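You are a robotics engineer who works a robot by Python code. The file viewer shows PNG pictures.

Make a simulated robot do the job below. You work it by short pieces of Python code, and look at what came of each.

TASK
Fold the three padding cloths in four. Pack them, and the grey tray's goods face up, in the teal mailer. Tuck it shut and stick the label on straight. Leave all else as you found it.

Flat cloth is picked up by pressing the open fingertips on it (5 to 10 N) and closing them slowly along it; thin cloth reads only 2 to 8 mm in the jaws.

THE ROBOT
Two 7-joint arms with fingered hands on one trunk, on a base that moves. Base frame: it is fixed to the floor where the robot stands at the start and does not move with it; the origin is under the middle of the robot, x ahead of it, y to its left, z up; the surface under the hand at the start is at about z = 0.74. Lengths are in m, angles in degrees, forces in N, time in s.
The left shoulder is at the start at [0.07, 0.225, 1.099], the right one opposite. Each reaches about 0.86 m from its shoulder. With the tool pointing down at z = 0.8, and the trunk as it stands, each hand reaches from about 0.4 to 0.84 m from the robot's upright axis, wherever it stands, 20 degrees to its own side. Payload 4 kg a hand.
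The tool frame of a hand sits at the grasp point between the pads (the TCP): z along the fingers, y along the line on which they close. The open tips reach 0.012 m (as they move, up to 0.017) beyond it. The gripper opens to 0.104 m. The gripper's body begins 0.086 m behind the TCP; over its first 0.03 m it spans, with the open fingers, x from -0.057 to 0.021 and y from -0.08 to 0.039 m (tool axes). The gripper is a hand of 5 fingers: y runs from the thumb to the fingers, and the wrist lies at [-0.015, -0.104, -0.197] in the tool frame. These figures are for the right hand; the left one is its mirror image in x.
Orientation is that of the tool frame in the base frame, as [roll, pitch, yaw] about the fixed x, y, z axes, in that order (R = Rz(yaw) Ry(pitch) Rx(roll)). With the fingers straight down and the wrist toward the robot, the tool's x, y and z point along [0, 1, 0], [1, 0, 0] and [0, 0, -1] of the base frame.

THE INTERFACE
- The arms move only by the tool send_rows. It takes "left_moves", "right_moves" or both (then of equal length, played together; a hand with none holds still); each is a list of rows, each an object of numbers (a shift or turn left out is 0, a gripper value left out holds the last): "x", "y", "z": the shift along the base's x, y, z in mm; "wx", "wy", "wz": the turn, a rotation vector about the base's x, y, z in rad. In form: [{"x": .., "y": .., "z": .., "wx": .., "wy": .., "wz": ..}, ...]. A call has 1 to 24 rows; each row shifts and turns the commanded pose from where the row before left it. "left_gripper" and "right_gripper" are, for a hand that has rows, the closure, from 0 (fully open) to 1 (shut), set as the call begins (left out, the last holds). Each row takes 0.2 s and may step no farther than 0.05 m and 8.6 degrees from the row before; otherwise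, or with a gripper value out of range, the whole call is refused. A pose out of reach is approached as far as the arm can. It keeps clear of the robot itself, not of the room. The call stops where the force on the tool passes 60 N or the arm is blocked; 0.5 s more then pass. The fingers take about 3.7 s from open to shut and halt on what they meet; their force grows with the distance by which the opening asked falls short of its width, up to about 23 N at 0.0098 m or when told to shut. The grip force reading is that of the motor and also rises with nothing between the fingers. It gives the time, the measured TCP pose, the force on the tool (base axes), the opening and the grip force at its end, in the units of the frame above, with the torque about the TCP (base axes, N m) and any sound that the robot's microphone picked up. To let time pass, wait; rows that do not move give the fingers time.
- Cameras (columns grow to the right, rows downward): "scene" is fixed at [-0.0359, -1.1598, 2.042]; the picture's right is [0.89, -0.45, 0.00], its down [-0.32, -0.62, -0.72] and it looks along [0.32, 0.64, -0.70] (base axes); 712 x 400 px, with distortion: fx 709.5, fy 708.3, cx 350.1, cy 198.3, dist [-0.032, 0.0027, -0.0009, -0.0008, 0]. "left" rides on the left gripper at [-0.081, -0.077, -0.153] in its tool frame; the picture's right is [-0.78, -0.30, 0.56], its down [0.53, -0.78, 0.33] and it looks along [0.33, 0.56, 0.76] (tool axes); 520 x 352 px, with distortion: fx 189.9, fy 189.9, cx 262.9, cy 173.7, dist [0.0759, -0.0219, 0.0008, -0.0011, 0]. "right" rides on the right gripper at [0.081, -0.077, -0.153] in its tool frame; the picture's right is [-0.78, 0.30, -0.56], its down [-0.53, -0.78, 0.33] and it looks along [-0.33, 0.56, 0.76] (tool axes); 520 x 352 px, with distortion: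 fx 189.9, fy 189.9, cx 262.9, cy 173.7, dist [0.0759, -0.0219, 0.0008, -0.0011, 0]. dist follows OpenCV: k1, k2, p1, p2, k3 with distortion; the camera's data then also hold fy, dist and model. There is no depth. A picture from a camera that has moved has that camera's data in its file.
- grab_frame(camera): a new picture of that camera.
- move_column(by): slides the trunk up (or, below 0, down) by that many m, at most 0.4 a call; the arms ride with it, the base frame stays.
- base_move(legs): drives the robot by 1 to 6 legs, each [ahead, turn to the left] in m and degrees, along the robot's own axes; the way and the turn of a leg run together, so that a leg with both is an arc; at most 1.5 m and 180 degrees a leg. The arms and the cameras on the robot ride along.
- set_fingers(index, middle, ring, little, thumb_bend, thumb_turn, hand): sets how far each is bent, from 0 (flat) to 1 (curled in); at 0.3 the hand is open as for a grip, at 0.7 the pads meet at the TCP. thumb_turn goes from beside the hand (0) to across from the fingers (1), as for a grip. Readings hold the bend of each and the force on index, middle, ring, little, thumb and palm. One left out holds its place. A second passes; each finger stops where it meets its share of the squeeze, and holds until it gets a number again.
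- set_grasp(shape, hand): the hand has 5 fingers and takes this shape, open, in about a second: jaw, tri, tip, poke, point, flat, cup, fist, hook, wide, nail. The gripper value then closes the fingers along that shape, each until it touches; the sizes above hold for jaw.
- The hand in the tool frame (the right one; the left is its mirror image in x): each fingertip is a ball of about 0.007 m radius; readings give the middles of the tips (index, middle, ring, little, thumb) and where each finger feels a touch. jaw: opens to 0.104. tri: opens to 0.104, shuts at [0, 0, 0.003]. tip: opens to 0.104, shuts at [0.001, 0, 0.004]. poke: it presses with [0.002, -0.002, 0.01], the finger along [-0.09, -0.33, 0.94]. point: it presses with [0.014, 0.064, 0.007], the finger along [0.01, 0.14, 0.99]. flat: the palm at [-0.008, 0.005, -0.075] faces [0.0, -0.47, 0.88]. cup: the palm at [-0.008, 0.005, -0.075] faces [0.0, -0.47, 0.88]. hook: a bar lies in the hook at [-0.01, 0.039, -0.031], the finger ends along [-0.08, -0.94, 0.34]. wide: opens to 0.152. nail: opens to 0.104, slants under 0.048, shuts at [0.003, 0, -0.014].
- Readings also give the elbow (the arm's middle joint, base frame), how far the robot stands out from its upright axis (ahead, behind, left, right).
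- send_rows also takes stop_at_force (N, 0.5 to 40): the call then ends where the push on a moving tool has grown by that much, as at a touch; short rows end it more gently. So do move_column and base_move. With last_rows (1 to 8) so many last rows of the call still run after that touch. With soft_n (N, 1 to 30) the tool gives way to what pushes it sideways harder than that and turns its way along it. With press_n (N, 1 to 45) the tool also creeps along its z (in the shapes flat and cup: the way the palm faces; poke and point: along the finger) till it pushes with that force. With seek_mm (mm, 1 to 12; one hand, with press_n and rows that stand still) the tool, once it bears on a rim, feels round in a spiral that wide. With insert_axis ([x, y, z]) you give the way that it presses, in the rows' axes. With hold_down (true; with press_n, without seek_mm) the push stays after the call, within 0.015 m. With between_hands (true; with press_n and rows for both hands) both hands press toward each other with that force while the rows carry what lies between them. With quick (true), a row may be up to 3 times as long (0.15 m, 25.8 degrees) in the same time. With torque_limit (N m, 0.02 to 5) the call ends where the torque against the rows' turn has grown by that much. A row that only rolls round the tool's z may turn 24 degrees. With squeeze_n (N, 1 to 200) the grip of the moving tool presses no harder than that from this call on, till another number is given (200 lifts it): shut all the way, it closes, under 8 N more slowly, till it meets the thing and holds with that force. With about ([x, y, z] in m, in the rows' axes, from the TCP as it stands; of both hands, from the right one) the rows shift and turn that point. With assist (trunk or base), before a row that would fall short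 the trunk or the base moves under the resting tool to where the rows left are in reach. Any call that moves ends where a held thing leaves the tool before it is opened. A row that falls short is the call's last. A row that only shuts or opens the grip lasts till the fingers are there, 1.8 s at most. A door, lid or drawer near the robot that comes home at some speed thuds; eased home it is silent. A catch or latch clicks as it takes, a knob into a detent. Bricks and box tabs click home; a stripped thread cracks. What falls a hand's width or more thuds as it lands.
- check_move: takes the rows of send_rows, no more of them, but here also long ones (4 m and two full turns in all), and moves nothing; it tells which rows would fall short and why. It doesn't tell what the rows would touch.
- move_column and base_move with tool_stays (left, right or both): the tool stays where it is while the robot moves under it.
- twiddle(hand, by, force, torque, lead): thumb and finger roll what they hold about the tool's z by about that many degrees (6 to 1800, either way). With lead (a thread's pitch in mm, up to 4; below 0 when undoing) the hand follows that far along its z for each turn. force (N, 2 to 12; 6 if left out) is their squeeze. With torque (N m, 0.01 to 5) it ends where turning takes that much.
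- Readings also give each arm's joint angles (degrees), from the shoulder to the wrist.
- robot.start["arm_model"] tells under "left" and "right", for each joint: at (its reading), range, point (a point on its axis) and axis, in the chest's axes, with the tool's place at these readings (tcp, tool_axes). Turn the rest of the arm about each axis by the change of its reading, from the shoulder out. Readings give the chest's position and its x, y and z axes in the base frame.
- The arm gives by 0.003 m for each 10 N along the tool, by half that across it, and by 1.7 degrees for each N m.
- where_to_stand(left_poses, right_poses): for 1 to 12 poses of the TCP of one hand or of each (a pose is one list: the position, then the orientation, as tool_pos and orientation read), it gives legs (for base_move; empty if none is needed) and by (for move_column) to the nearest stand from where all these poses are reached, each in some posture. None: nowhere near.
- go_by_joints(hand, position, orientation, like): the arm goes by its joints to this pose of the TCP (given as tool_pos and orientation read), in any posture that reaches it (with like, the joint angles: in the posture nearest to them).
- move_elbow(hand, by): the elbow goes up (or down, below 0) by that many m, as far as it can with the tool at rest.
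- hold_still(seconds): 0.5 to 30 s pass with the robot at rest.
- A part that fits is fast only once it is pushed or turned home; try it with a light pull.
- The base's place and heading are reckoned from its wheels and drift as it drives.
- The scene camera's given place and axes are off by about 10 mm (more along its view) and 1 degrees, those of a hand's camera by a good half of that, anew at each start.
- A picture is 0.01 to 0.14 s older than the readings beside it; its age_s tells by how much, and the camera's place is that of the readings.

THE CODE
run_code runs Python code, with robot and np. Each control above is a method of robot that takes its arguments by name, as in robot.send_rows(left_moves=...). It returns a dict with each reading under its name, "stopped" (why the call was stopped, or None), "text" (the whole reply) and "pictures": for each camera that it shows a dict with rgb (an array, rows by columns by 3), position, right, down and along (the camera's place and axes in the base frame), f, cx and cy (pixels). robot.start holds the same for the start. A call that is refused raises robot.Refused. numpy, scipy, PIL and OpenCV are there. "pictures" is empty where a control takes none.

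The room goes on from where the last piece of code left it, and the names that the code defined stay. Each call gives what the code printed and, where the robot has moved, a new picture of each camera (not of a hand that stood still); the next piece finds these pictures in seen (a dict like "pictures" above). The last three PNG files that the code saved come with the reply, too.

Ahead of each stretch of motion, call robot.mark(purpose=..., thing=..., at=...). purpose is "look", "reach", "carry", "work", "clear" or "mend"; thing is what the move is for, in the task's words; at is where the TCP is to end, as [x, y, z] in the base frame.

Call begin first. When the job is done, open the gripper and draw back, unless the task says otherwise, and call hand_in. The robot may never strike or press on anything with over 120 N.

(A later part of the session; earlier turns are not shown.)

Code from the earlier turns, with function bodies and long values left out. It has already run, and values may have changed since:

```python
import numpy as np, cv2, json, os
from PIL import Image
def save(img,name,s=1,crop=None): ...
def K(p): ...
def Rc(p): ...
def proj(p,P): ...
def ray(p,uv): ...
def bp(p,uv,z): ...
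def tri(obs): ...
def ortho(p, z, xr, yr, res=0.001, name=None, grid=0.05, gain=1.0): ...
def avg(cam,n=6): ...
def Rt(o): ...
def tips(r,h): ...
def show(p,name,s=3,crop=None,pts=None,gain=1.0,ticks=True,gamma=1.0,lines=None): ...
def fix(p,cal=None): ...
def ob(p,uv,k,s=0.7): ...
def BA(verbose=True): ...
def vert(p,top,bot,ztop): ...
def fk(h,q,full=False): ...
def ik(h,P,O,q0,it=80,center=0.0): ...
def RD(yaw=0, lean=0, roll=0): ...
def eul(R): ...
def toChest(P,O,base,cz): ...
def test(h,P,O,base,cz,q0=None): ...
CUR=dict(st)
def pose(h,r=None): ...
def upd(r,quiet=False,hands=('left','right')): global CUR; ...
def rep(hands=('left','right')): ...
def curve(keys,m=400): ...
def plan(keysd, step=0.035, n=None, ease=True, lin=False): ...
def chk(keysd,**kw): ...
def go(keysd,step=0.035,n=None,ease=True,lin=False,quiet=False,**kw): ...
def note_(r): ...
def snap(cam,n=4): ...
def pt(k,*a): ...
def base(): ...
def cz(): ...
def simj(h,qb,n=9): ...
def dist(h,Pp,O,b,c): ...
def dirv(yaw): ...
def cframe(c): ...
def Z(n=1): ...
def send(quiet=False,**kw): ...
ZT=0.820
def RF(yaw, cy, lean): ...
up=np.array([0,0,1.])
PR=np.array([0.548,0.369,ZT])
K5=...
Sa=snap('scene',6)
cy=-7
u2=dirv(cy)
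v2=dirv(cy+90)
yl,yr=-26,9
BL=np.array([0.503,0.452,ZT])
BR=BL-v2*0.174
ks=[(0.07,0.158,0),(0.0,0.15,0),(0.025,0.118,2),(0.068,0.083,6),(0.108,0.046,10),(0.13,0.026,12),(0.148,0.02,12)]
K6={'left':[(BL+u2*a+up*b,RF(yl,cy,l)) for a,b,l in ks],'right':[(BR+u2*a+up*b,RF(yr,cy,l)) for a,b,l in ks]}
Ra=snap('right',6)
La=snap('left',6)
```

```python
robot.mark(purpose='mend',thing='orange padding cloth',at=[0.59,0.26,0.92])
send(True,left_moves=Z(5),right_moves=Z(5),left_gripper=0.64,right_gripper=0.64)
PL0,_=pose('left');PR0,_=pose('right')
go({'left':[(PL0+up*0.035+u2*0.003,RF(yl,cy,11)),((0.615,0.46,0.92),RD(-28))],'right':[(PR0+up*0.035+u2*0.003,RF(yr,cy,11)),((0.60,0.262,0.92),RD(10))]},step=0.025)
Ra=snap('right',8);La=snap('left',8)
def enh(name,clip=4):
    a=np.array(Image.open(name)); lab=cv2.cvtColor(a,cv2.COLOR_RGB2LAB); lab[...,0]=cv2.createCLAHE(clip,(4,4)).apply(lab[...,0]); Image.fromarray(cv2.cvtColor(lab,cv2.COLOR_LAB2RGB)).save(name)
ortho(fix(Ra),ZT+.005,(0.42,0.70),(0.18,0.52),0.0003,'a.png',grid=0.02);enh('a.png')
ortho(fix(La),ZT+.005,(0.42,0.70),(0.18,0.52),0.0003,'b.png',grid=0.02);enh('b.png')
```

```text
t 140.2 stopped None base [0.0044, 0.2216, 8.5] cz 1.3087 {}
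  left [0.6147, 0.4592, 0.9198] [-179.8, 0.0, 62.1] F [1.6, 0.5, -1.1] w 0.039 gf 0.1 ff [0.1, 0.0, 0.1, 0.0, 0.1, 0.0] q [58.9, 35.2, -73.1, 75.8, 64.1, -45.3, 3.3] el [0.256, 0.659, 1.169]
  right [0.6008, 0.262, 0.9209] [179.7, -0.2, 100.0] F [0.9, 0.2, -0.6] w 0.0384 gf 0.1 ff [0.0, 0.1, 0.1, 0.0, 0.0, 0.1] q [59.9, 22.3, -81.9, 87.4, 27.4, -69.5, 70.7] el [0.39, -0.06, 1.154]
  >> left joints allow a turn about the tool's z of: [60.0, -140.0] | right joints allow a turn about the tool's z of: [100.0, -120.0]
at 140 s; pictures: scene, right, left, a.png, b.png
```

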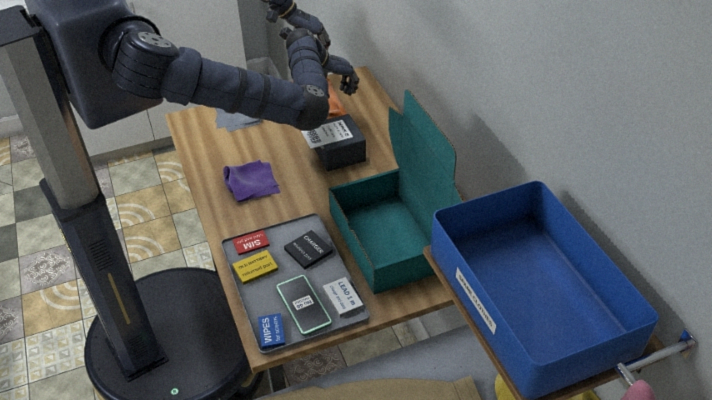

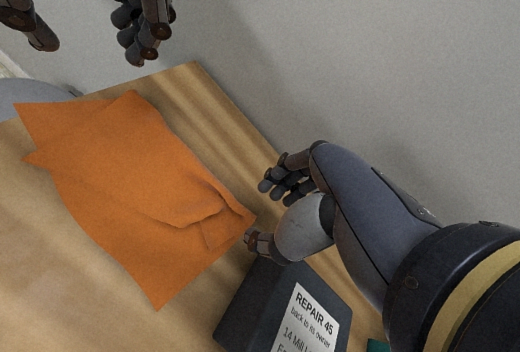

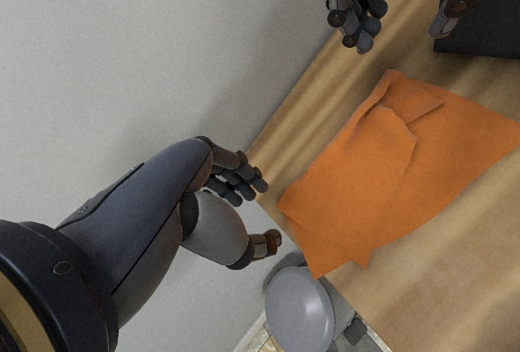

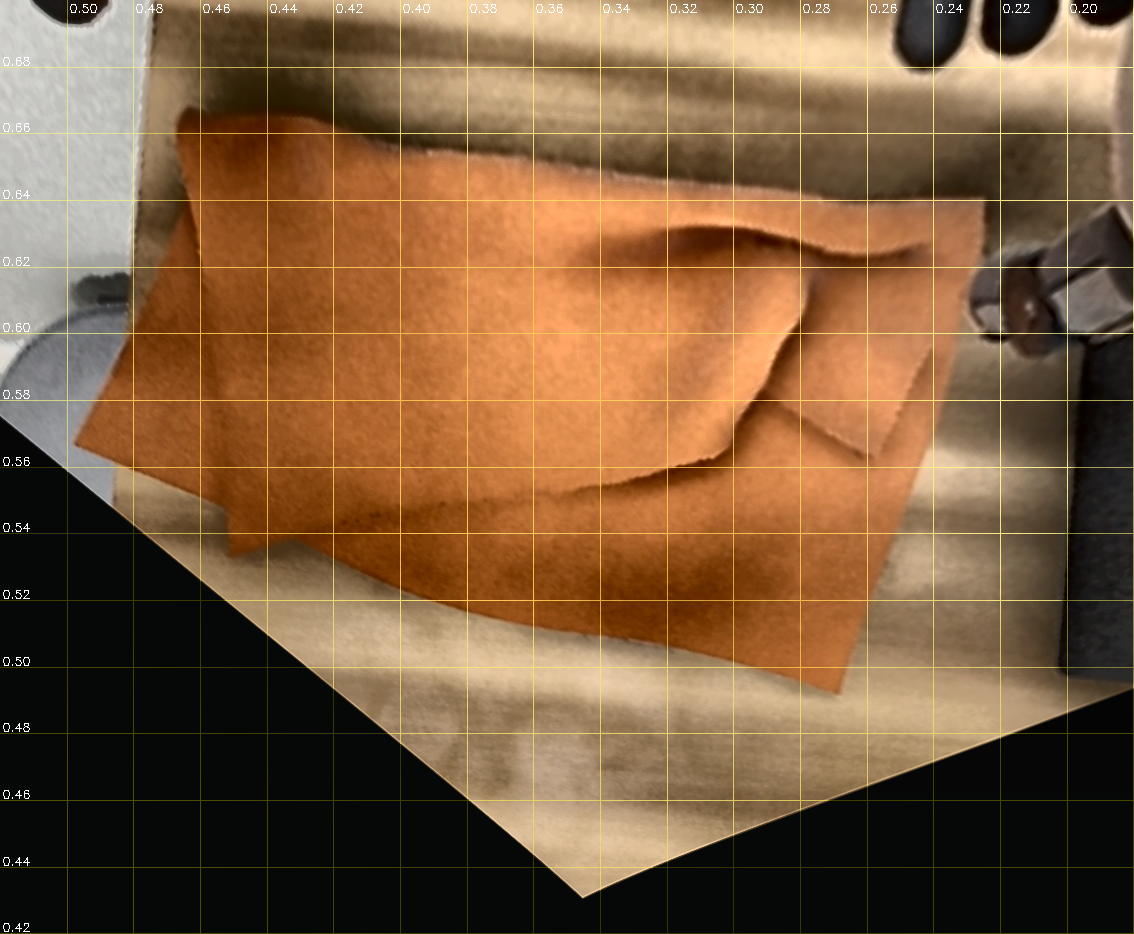

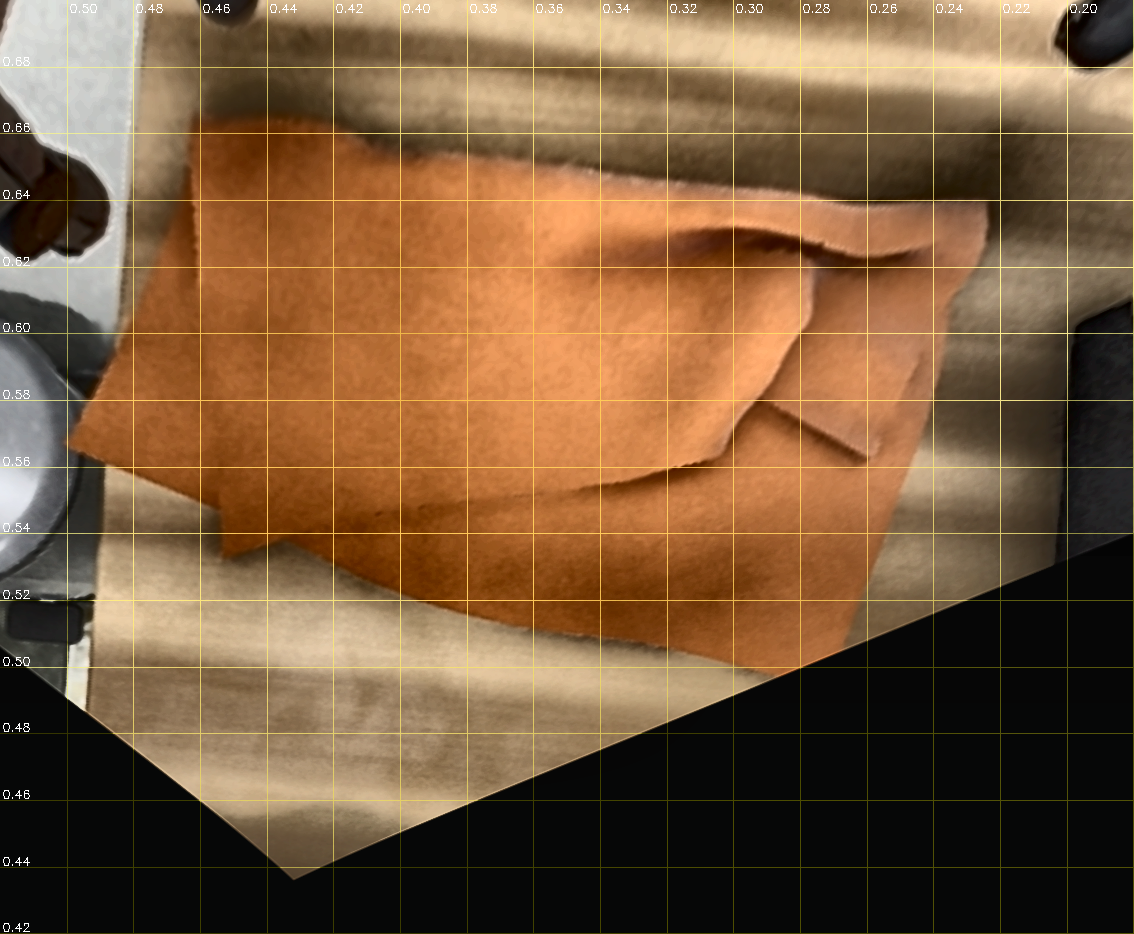

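```python
PL=np.array([0.5845,0.4765,ZT]);PR=np.array([0.522,0.286,ZT]);yl,yr=-4,8
K7={'left':[(PL+[0.004,0,0.05],RD(yl-4)),(PL+up*0.015,RD(yl))],'right':[(PR+[0.008,0,0.055],RD(yr)),(PR+up*0.015,RD(yr))]}
chk(K7)
robot.mark(purpose='mend',thing='orange padding cloth',at=[*PR[:2],0.832])
r=go(K7,step=0.02,left_gripper=0.72,right_gripper=0.72)
print(tips(CUR,'left').round(4))
Ra=snap('right',6);La=snap('left',6)
show(Ra,'a.png',4,(0,0,340,350),gamma=0.9);enh('a.png',3);show(La,'b.png',6,(200,120,400,320),gamma=0.9);enh('b.png',3)
```

```text
6 rows: every row is in reach
left fingertips at the last pose, as now bent (base frame): [[0.611, 0.469, 0.831], [0.612, 0.486, 0.831], [0.613, 0.502, 0.835], [0.616, 0.518, 0.847], [0.558, 0.479, 0.832]]
right fingertips at the last pose, as now bent (base frame): [[0.546, 0.295, 0.83], [0.549, 0.278, 0.83], [0.551, 0.261, 0.834], [0.555, 0.247, 0.847], [0.495, 0.282, 0.831]]
t 142.5 stopped None base [0.0044, 0.2216, 8.5] cz 1.309 {}
  left [0.5849, 0.477, 0.8353] [-179.9, 0.0, 86.1] F [0.1, 0.7, 1.4] w 0.0294 gf 0.0 ff [0.0, 0.0, 0.0, 0.0, 0.0, 0.0] q [47.1, 34.2, -71.7, 77.8, 32.5, -45.2, 42.8] el [0.225, 0.65, 1.121]
  right [0.5209, 0.2857, 0.8346] [179.8, 0.2, 98.2] F [-0.2, 1.3, 0.2] w 0.0291 gf 0.1 ff [0.0, 0.0, 0.0, 0.0, 0.1, 0.0] q [50.1, 17.9, -88.4, 88.2, 14.2, -71.3, 83.7] el [0.361, -0.04, 1.104]
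  >> left joints allow a turn about the tool's z of: [80.0, -110.0] | right joints allow a turn about the tool's z of: [90.0, -60.0]
[[0.6061 0.4697 0.8315]
 [0.6076 0.486  0.8314]
 [0.6084 0.5031 0.8348]
 [0.6127 0.5179 0.847 ]
 [0.5623 0.4785 0.8329]]
at 142 s; pictures: scene, right, left, a.png, b.png
```

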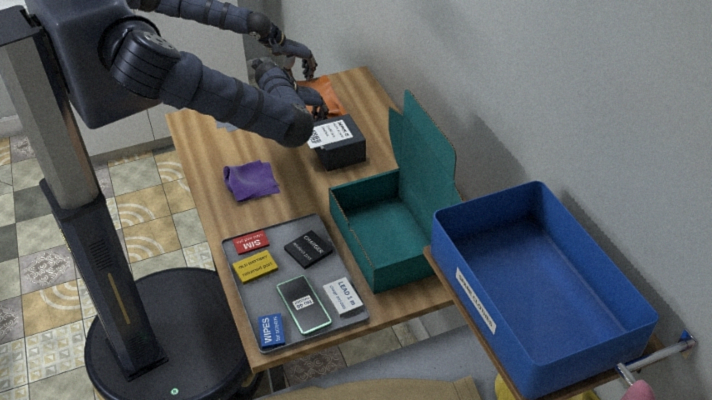

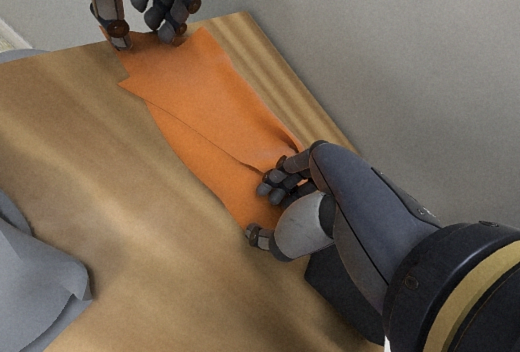

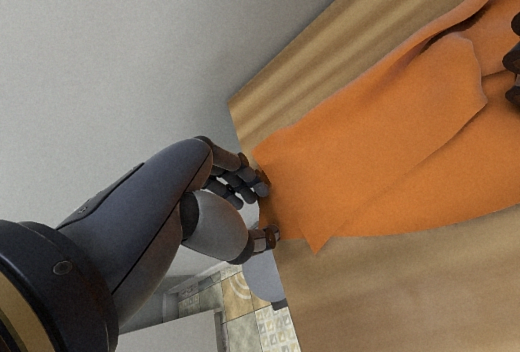

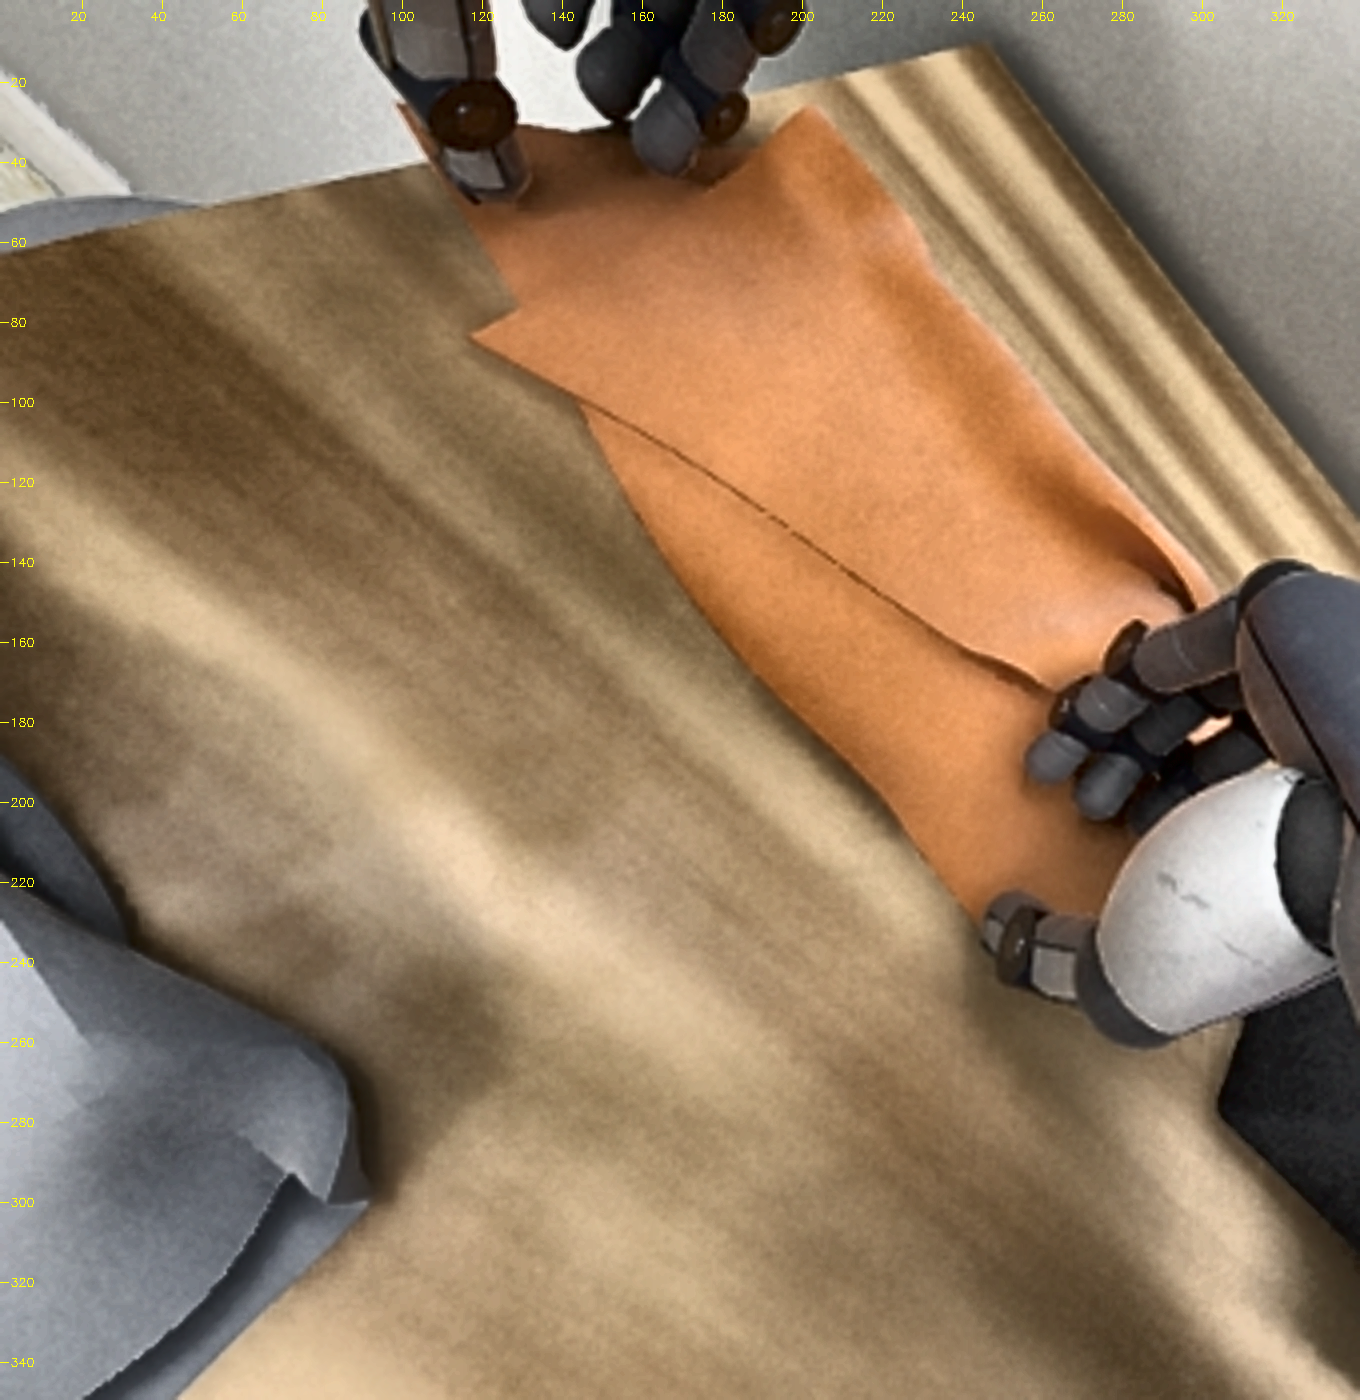

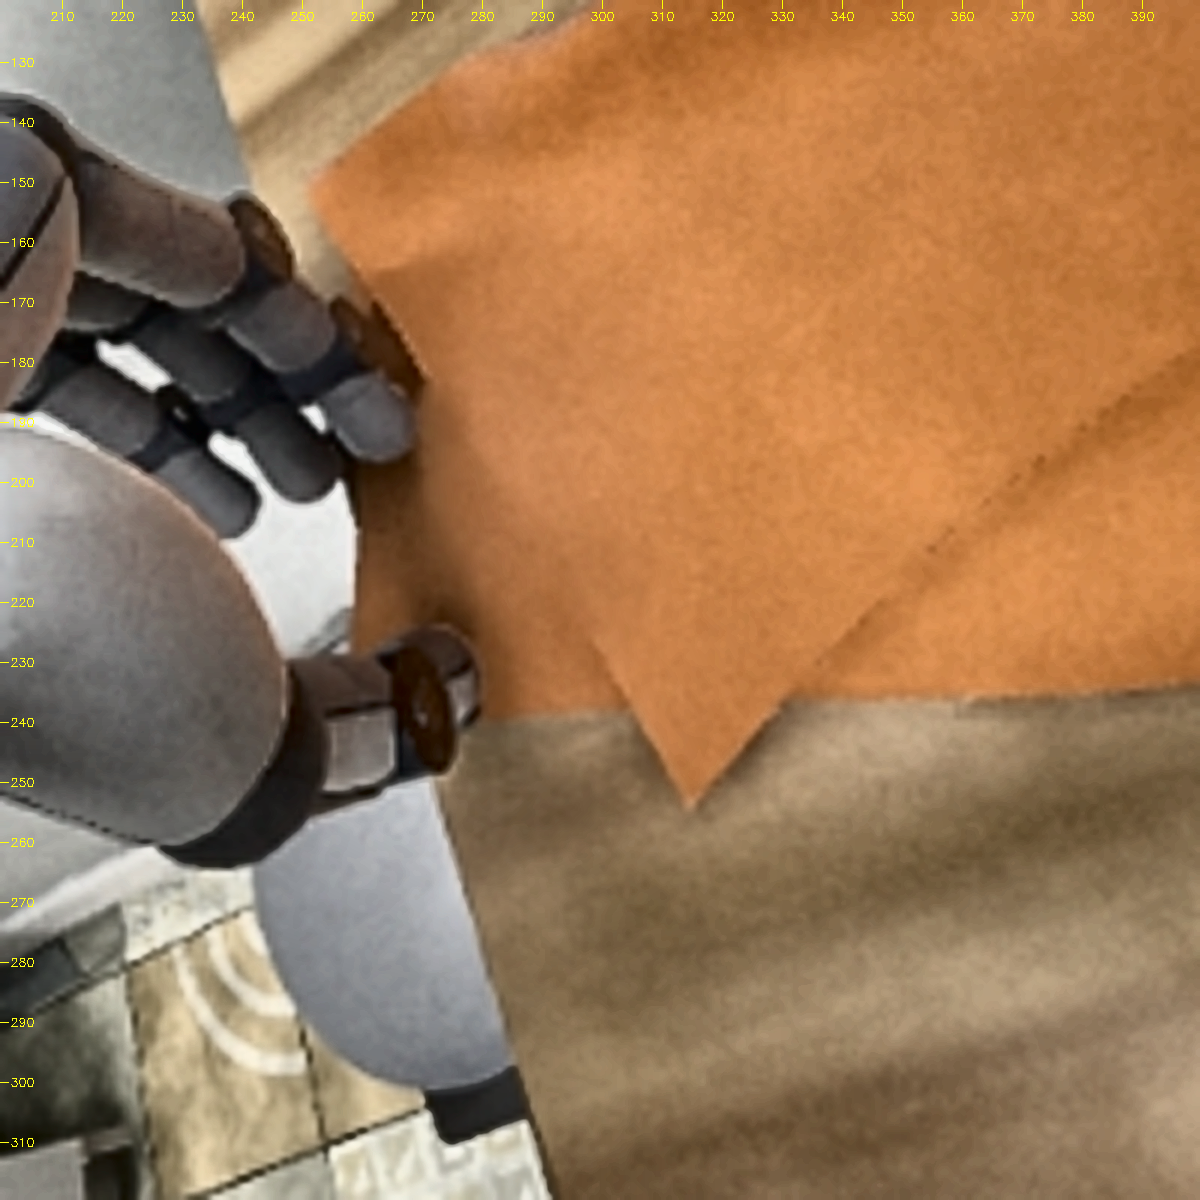

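```python
send(True,left_moves=[dict(x=3,z=-1)]+Z(2),right_moves=[dict(x=2,z=-1)]+Z(2),press_n=7)
send(left_moves=Z(8),right_moves=Z(8),press_n=7,left_gripper=1.0,right_gripper=1.0,squeeze_n=12)
print(CUR['left_fingertips'],CUR['right_fingertips'])
PL0,_=pose('left');PR0,_=pose('right')
go({'left':[(PL0+[-0.003,-0.006,0.06],RD(yl))],'right':[(PR0+[0.004,0,0.06],RD(yr))]},step=0.016)
Ra=snap('right',6);La=snap('left',6)
show(Ra,'a.png',4,(0,0,340,350),gamma=0.9);enh('a.png',3);show(La,'b.png',4,(180,0,520,350),gamma=0.9);enh('b.png',3)
```

```text
t 144.7 stopped stopped in row 1 (right hand): the held thing left the tool; the commanded pose is now the measured one base [0.0044, 0.2216, 8.5] cz 1.309 {}
  left [0.5901, 0.4758, 0.8328] [179.7, 0.2, 86.1] F [1.0, 0.3, 1.5] w 0.0 gf 0.1 ff [0.1, 0.0, 0.1, 0.1, 0.1, 0.1] q [47.2, 33.3, -71.6, 76.1, 32.7, -44.2, 42.2] el [0.228, 0.646, 1.119]
  right [0.5245, 0.2869, 0.8325] [179.7, 0.1, 98.2] F [-0.7, -0.1, 2.8] w 0.0086 gf 0.1 ff [0.1, 0.0, 0.0, 0.0, 0.0, 0.0] q [50.0, 17.5, -88.1, 86.9, 14.1, -70.5, 83.4] el [0.36, -0.038, 1.103]
  >> left joints allow a turn about the tool's z of: [20.0, -110.0] | right joints allow a turn about the tool's z of: [90.0, -60.0] | stopped in row 1 (right hand): the held thing left the tool; the commanded pose is now the measured one
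[[-0.0074, 0.0054, 0.0056], [0.0113, 0.0031, 0.0037], [0.0275, 0.0012, 0.0015], [0.0426, 0.0068, -0.0113], [0.0006, -0.0095, 0.0041]] [[0.0062, 0.0136, 0.0042], [-0.0106, 0.0099, 0.0039], [-0.0284, 0.0095, 0.0], [-0.0423, 0.0109, -0.0122], [0.0005, -0.011, 0.0034]]
t 146.3 stopped None base [0.0044, 0.2216, 8.5] cz 1.3083 {}
  left [0.5867, 0.4704, 0.8922] [-179.8, 0.0, 86.1] F [1.5, 0.9, -0.8] w 0.0 gf 11.7 ff [0.1, 0.0, 0.0, 0.1, 0.0, 0.0] q [50.5, 36.7, -69.6, 85.8, 35.4, -53.3, 42.5] el [0.229, 0.663, 1.1379]
  right [0.529, 0.2859, 0.8903] [179.8, 0.2, 98.2] F [-0.2, 1.3, -0.6] w 0.0 gf 2.8 ff [0.0, 0.0, 0.1, 0.1, 0.0, 0.0] q [54.5, 19.6, -85.4, 94.5, 19.2, -77.4, 81.0] el [0.375, -0.047, 1.125]
  >> left joints allow a turn about the tool's z of: [100.0, -130.0] | right joints allow a turn about the tool's z of: [120.0, -60.0]
at 148 s; pictures: scene, right, left, a.png, b.png
```

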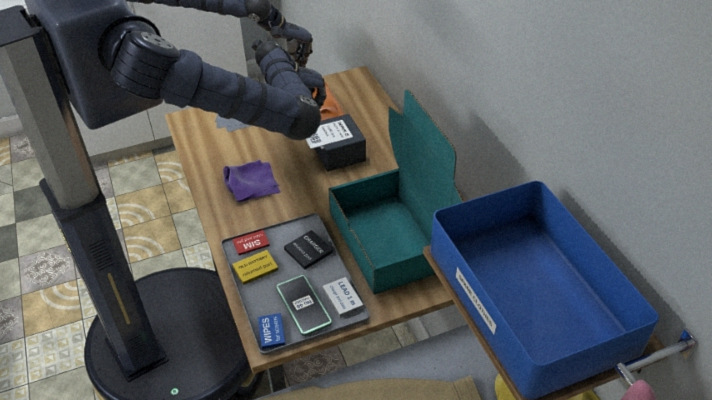

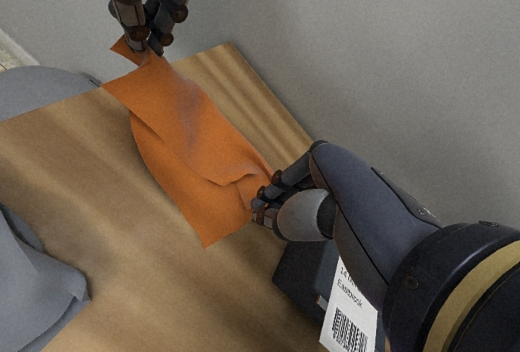

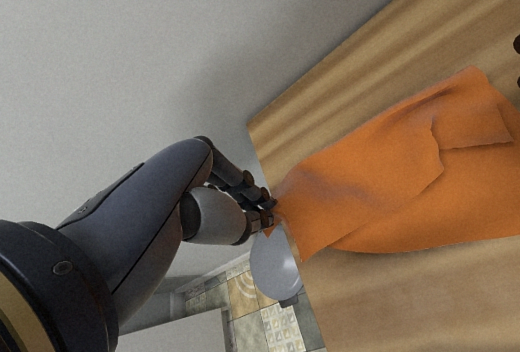

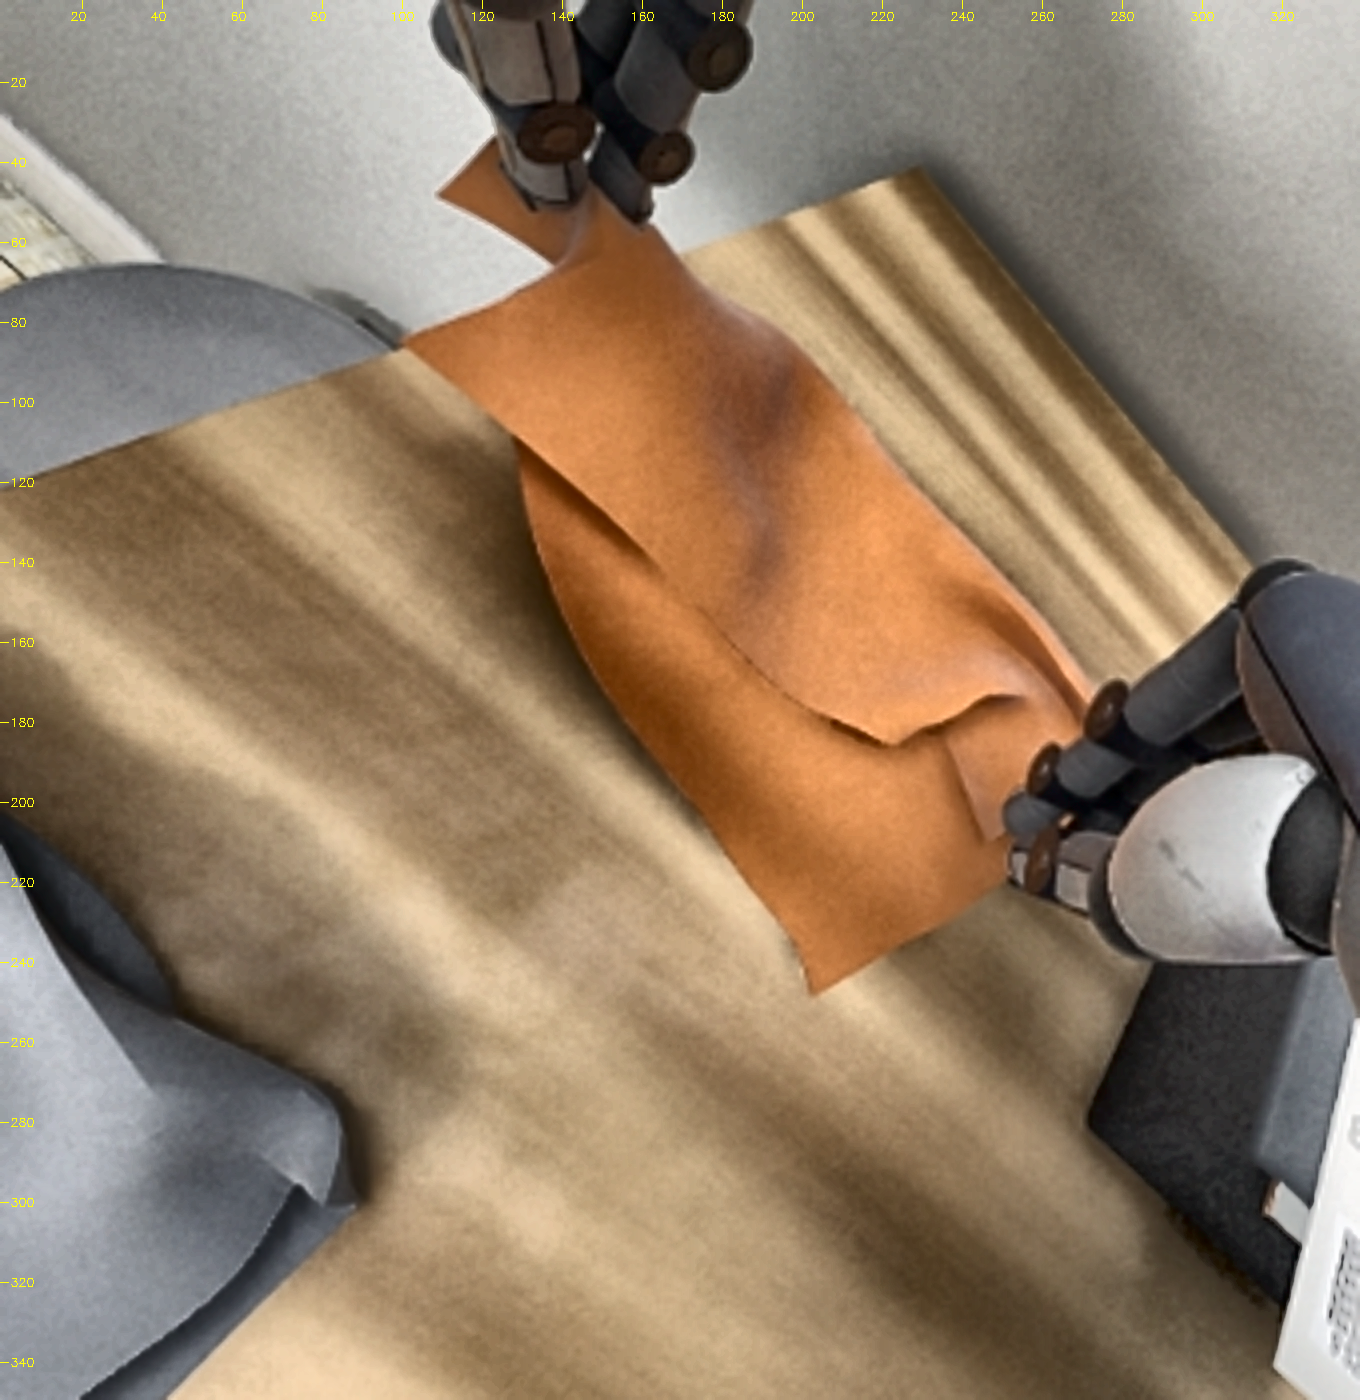

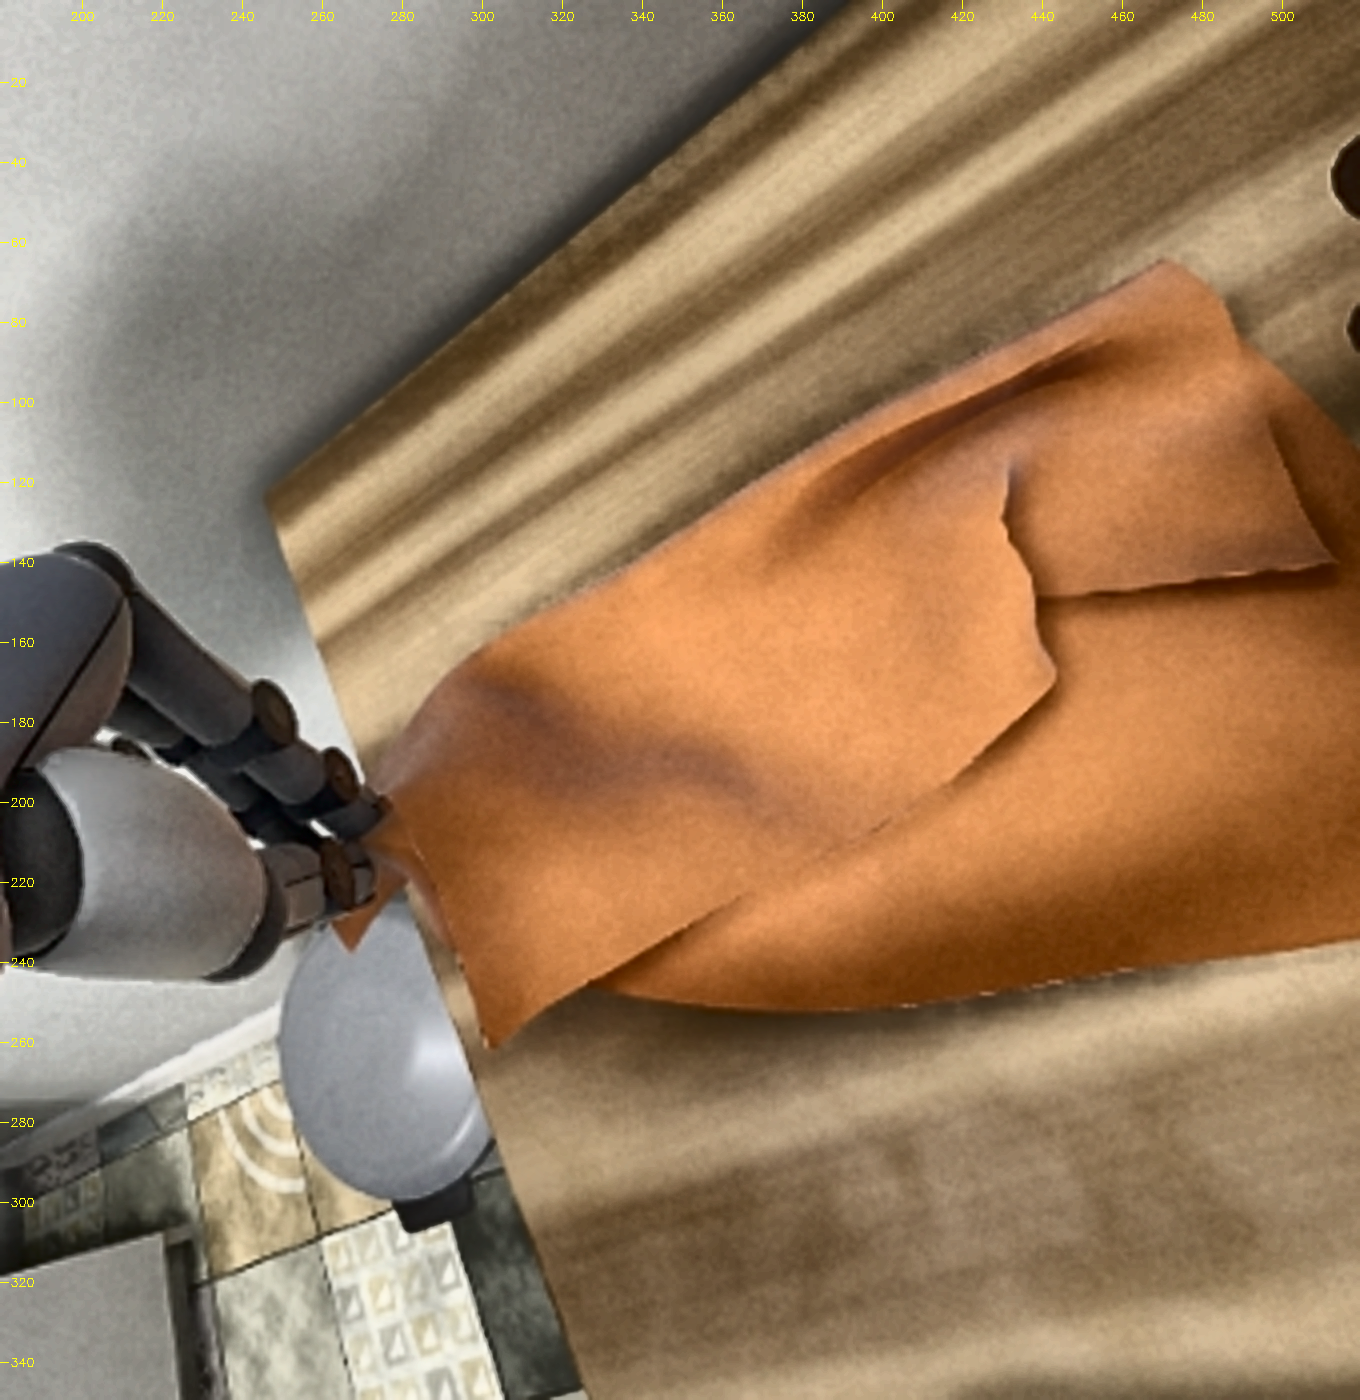

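```python
ortho(fix(Ra),ZT+.002,(0.44,0.68),(0.2,0.46),0.0003,'a.png',grid=0.02);enh('a.png')
La=snap('left',12);show(La,'b.png',12,(235,170,335,270),gamma=0.8)
Ra=snap('right',12);show(Ra,'c.png',12,(90,15,200,115),gamma=0.8)
```

```text
at 153 s; pictures: a.png, b.png, c.png
```

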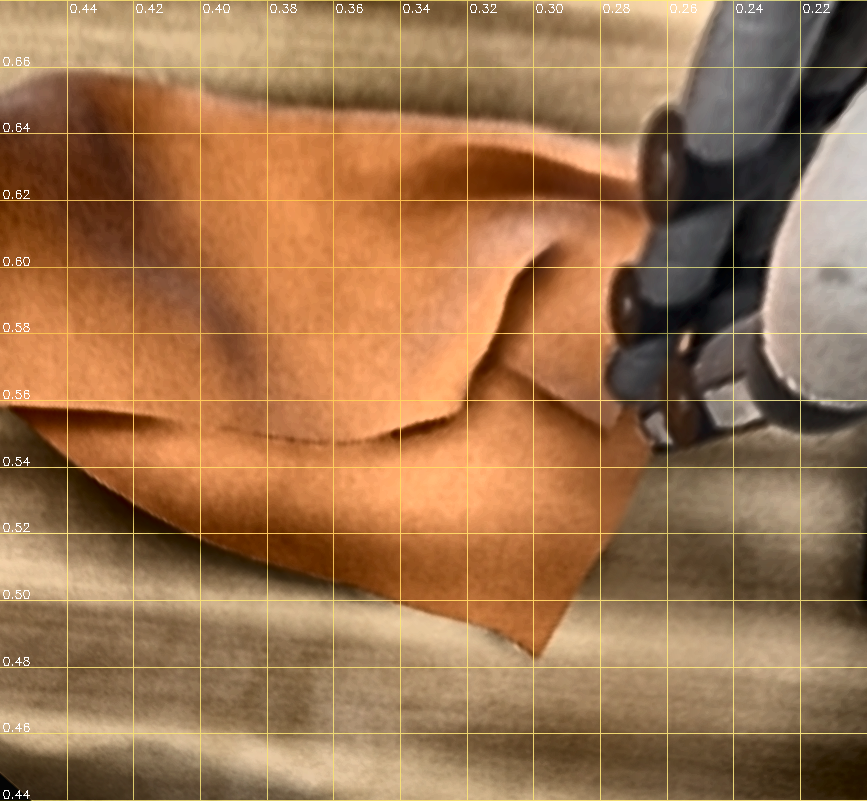

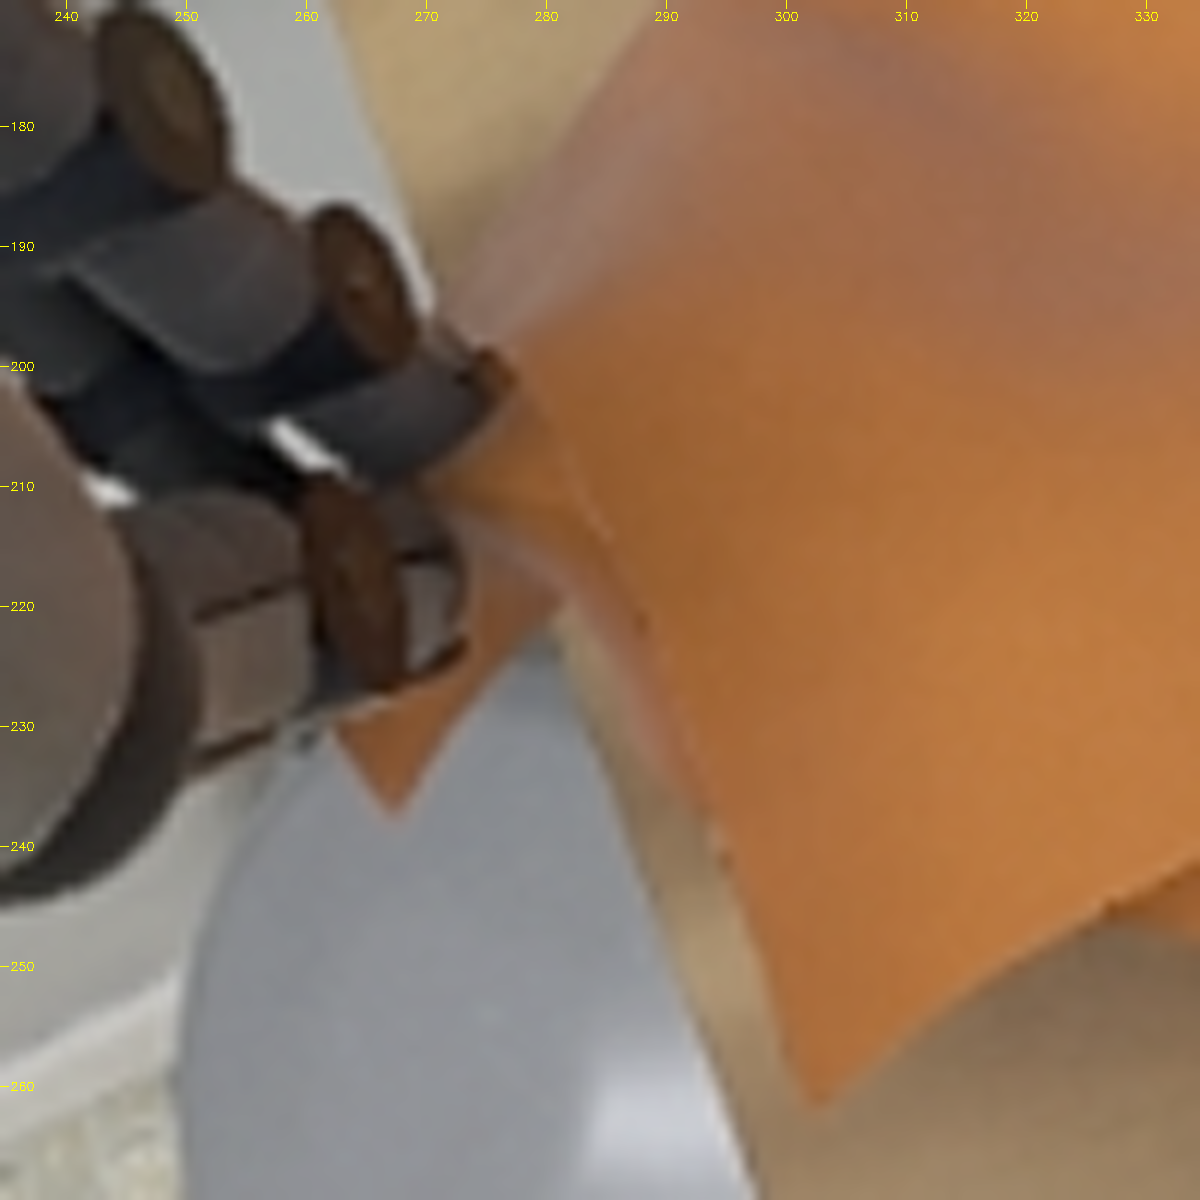

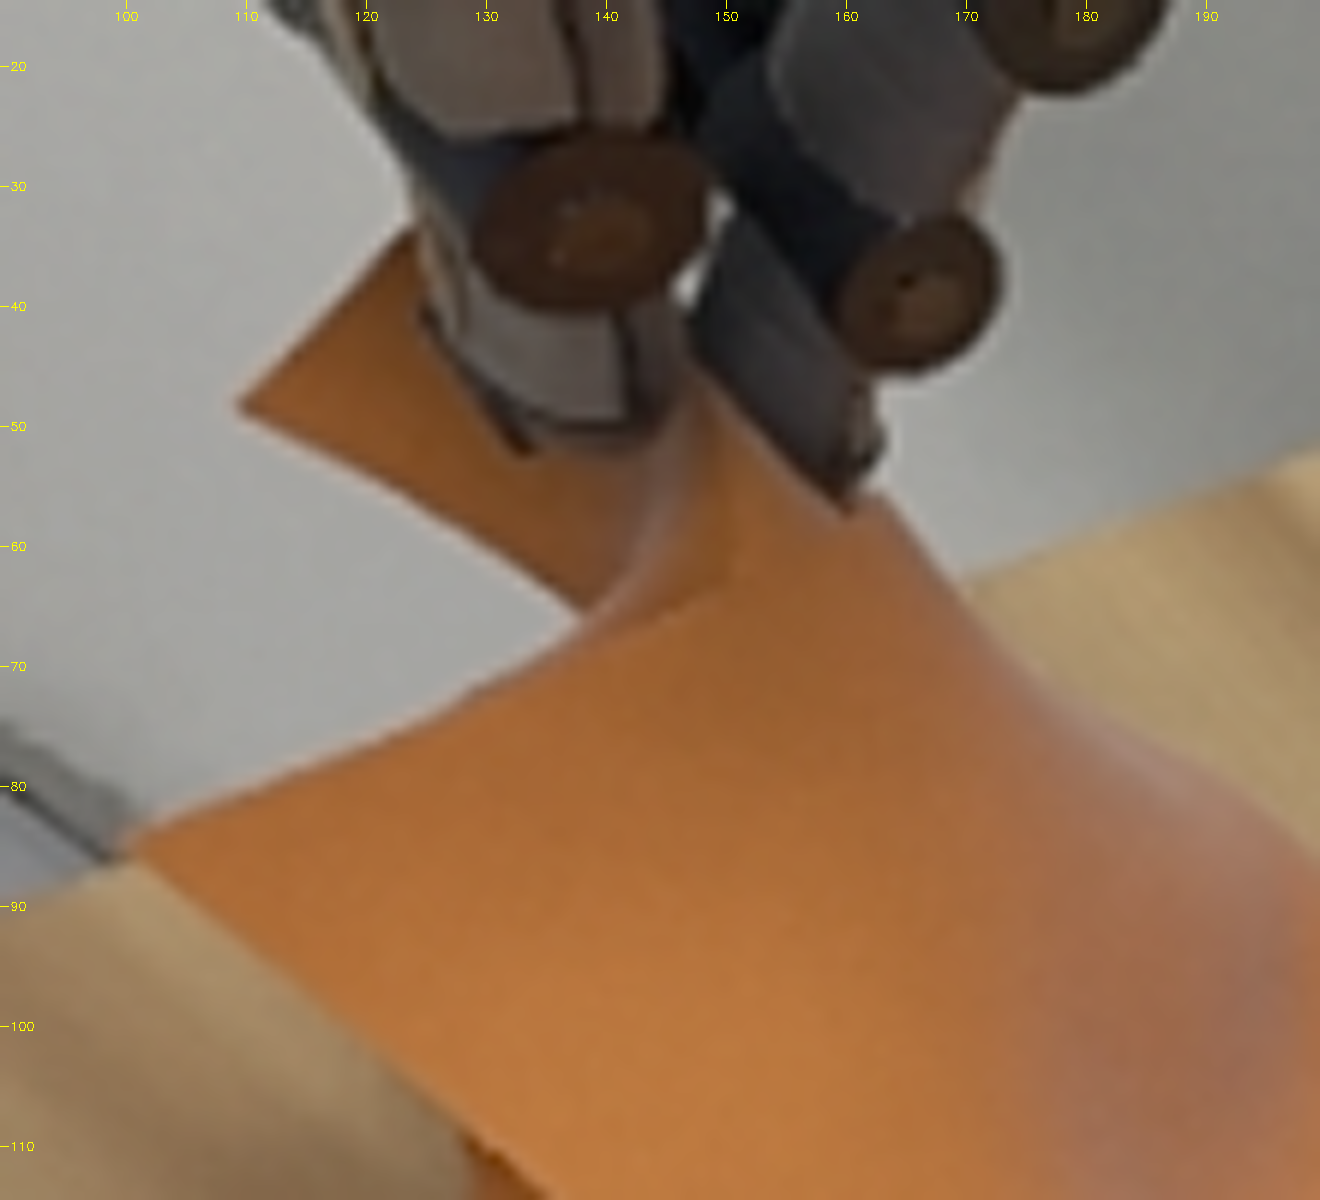

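```python
def pinch(hs,press=7,sq=16,n=8):
    kw={h+'_moves':Z(3) for h in hs}; send(True,press_n=press,**kw)
    for i in range(2):
        kw={h+'_moves':Z(n if i==0 else 5) for h in hs}; kw.update({h+'_gripper':1.0 for h in hs})
        r=send(press_n=press,squeeze_n=sq,**kw)
        if not r['stopped']: break
    for h in hs: print(h,CUR[h+'_fingertips'])
PR=np.array([0.518,0.307,ZT]);yr=-2
send(True,right_moves=Z(2),right_gripper=0.7)
go({'right':[(PR+[0.002,-0.004,0.04],RD(yr+2)),(PR+up*0.015,RD(yr))]},step=0.014)
pinch(['right'],6,16)
Ra=snap('right',6);show(Ra,'a.png',4,(0,0,340,350),gamma=0.9);enh('a.png',3)
```

```text
t 157.9 stopped None base [0.0044, 0.2216, 8.5] cz 1.3083 {}
  right [0.5177, 0.3068, 0.8348] [-179.7, 0.1, 87.6] F [-0.1, 0.8, 0.1] w 0.0291 gf 0.0 ff [0.0, 0.1, 0.0, 0.0, 0.0, 0.1] q [48.3, 11.3, -85.6, 83.2, 12.5, -79.7, 90.5] el [0.355, -0.003, 1.092]
  >> right joints allow a turn about the tool's z of: [70.0, -70.0]
t 162.1 stopped None base [0.0044, 0.2216, 8.5] cz 1.3083 {}
  right [0.5173, 0.3077, 0.833] [-179.9, -0.3, 87.7] F [-1.5, 2.0, 5.8] w 0.0 gf 16.4 ff [0.0, 0.0, 0.0, 0.0, 0.0, 0.1] q [48.0, 11.3, -85.5, 82.9, 12.1, -79.1, 90.5] el [0.353, -0.003, 1.09]
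  >> left_mean force: [1.5, 0.97, -0.44] | right_mean force: [-1.09, 1.78, 5.34] | right joints allow a turn about the tool's z of: [70.0, -70.0]
right [[0.002, 0.0062, 0.0051], [-0.0107, 0.0042, 0.0043], [-0.0281, -0.0003, 0.0001], [-0.0431, 0.0022, -0.0129], [-0.0036, -0.0071, 0.0041]]
at 162 s; pictures: scene, right, a.png
```

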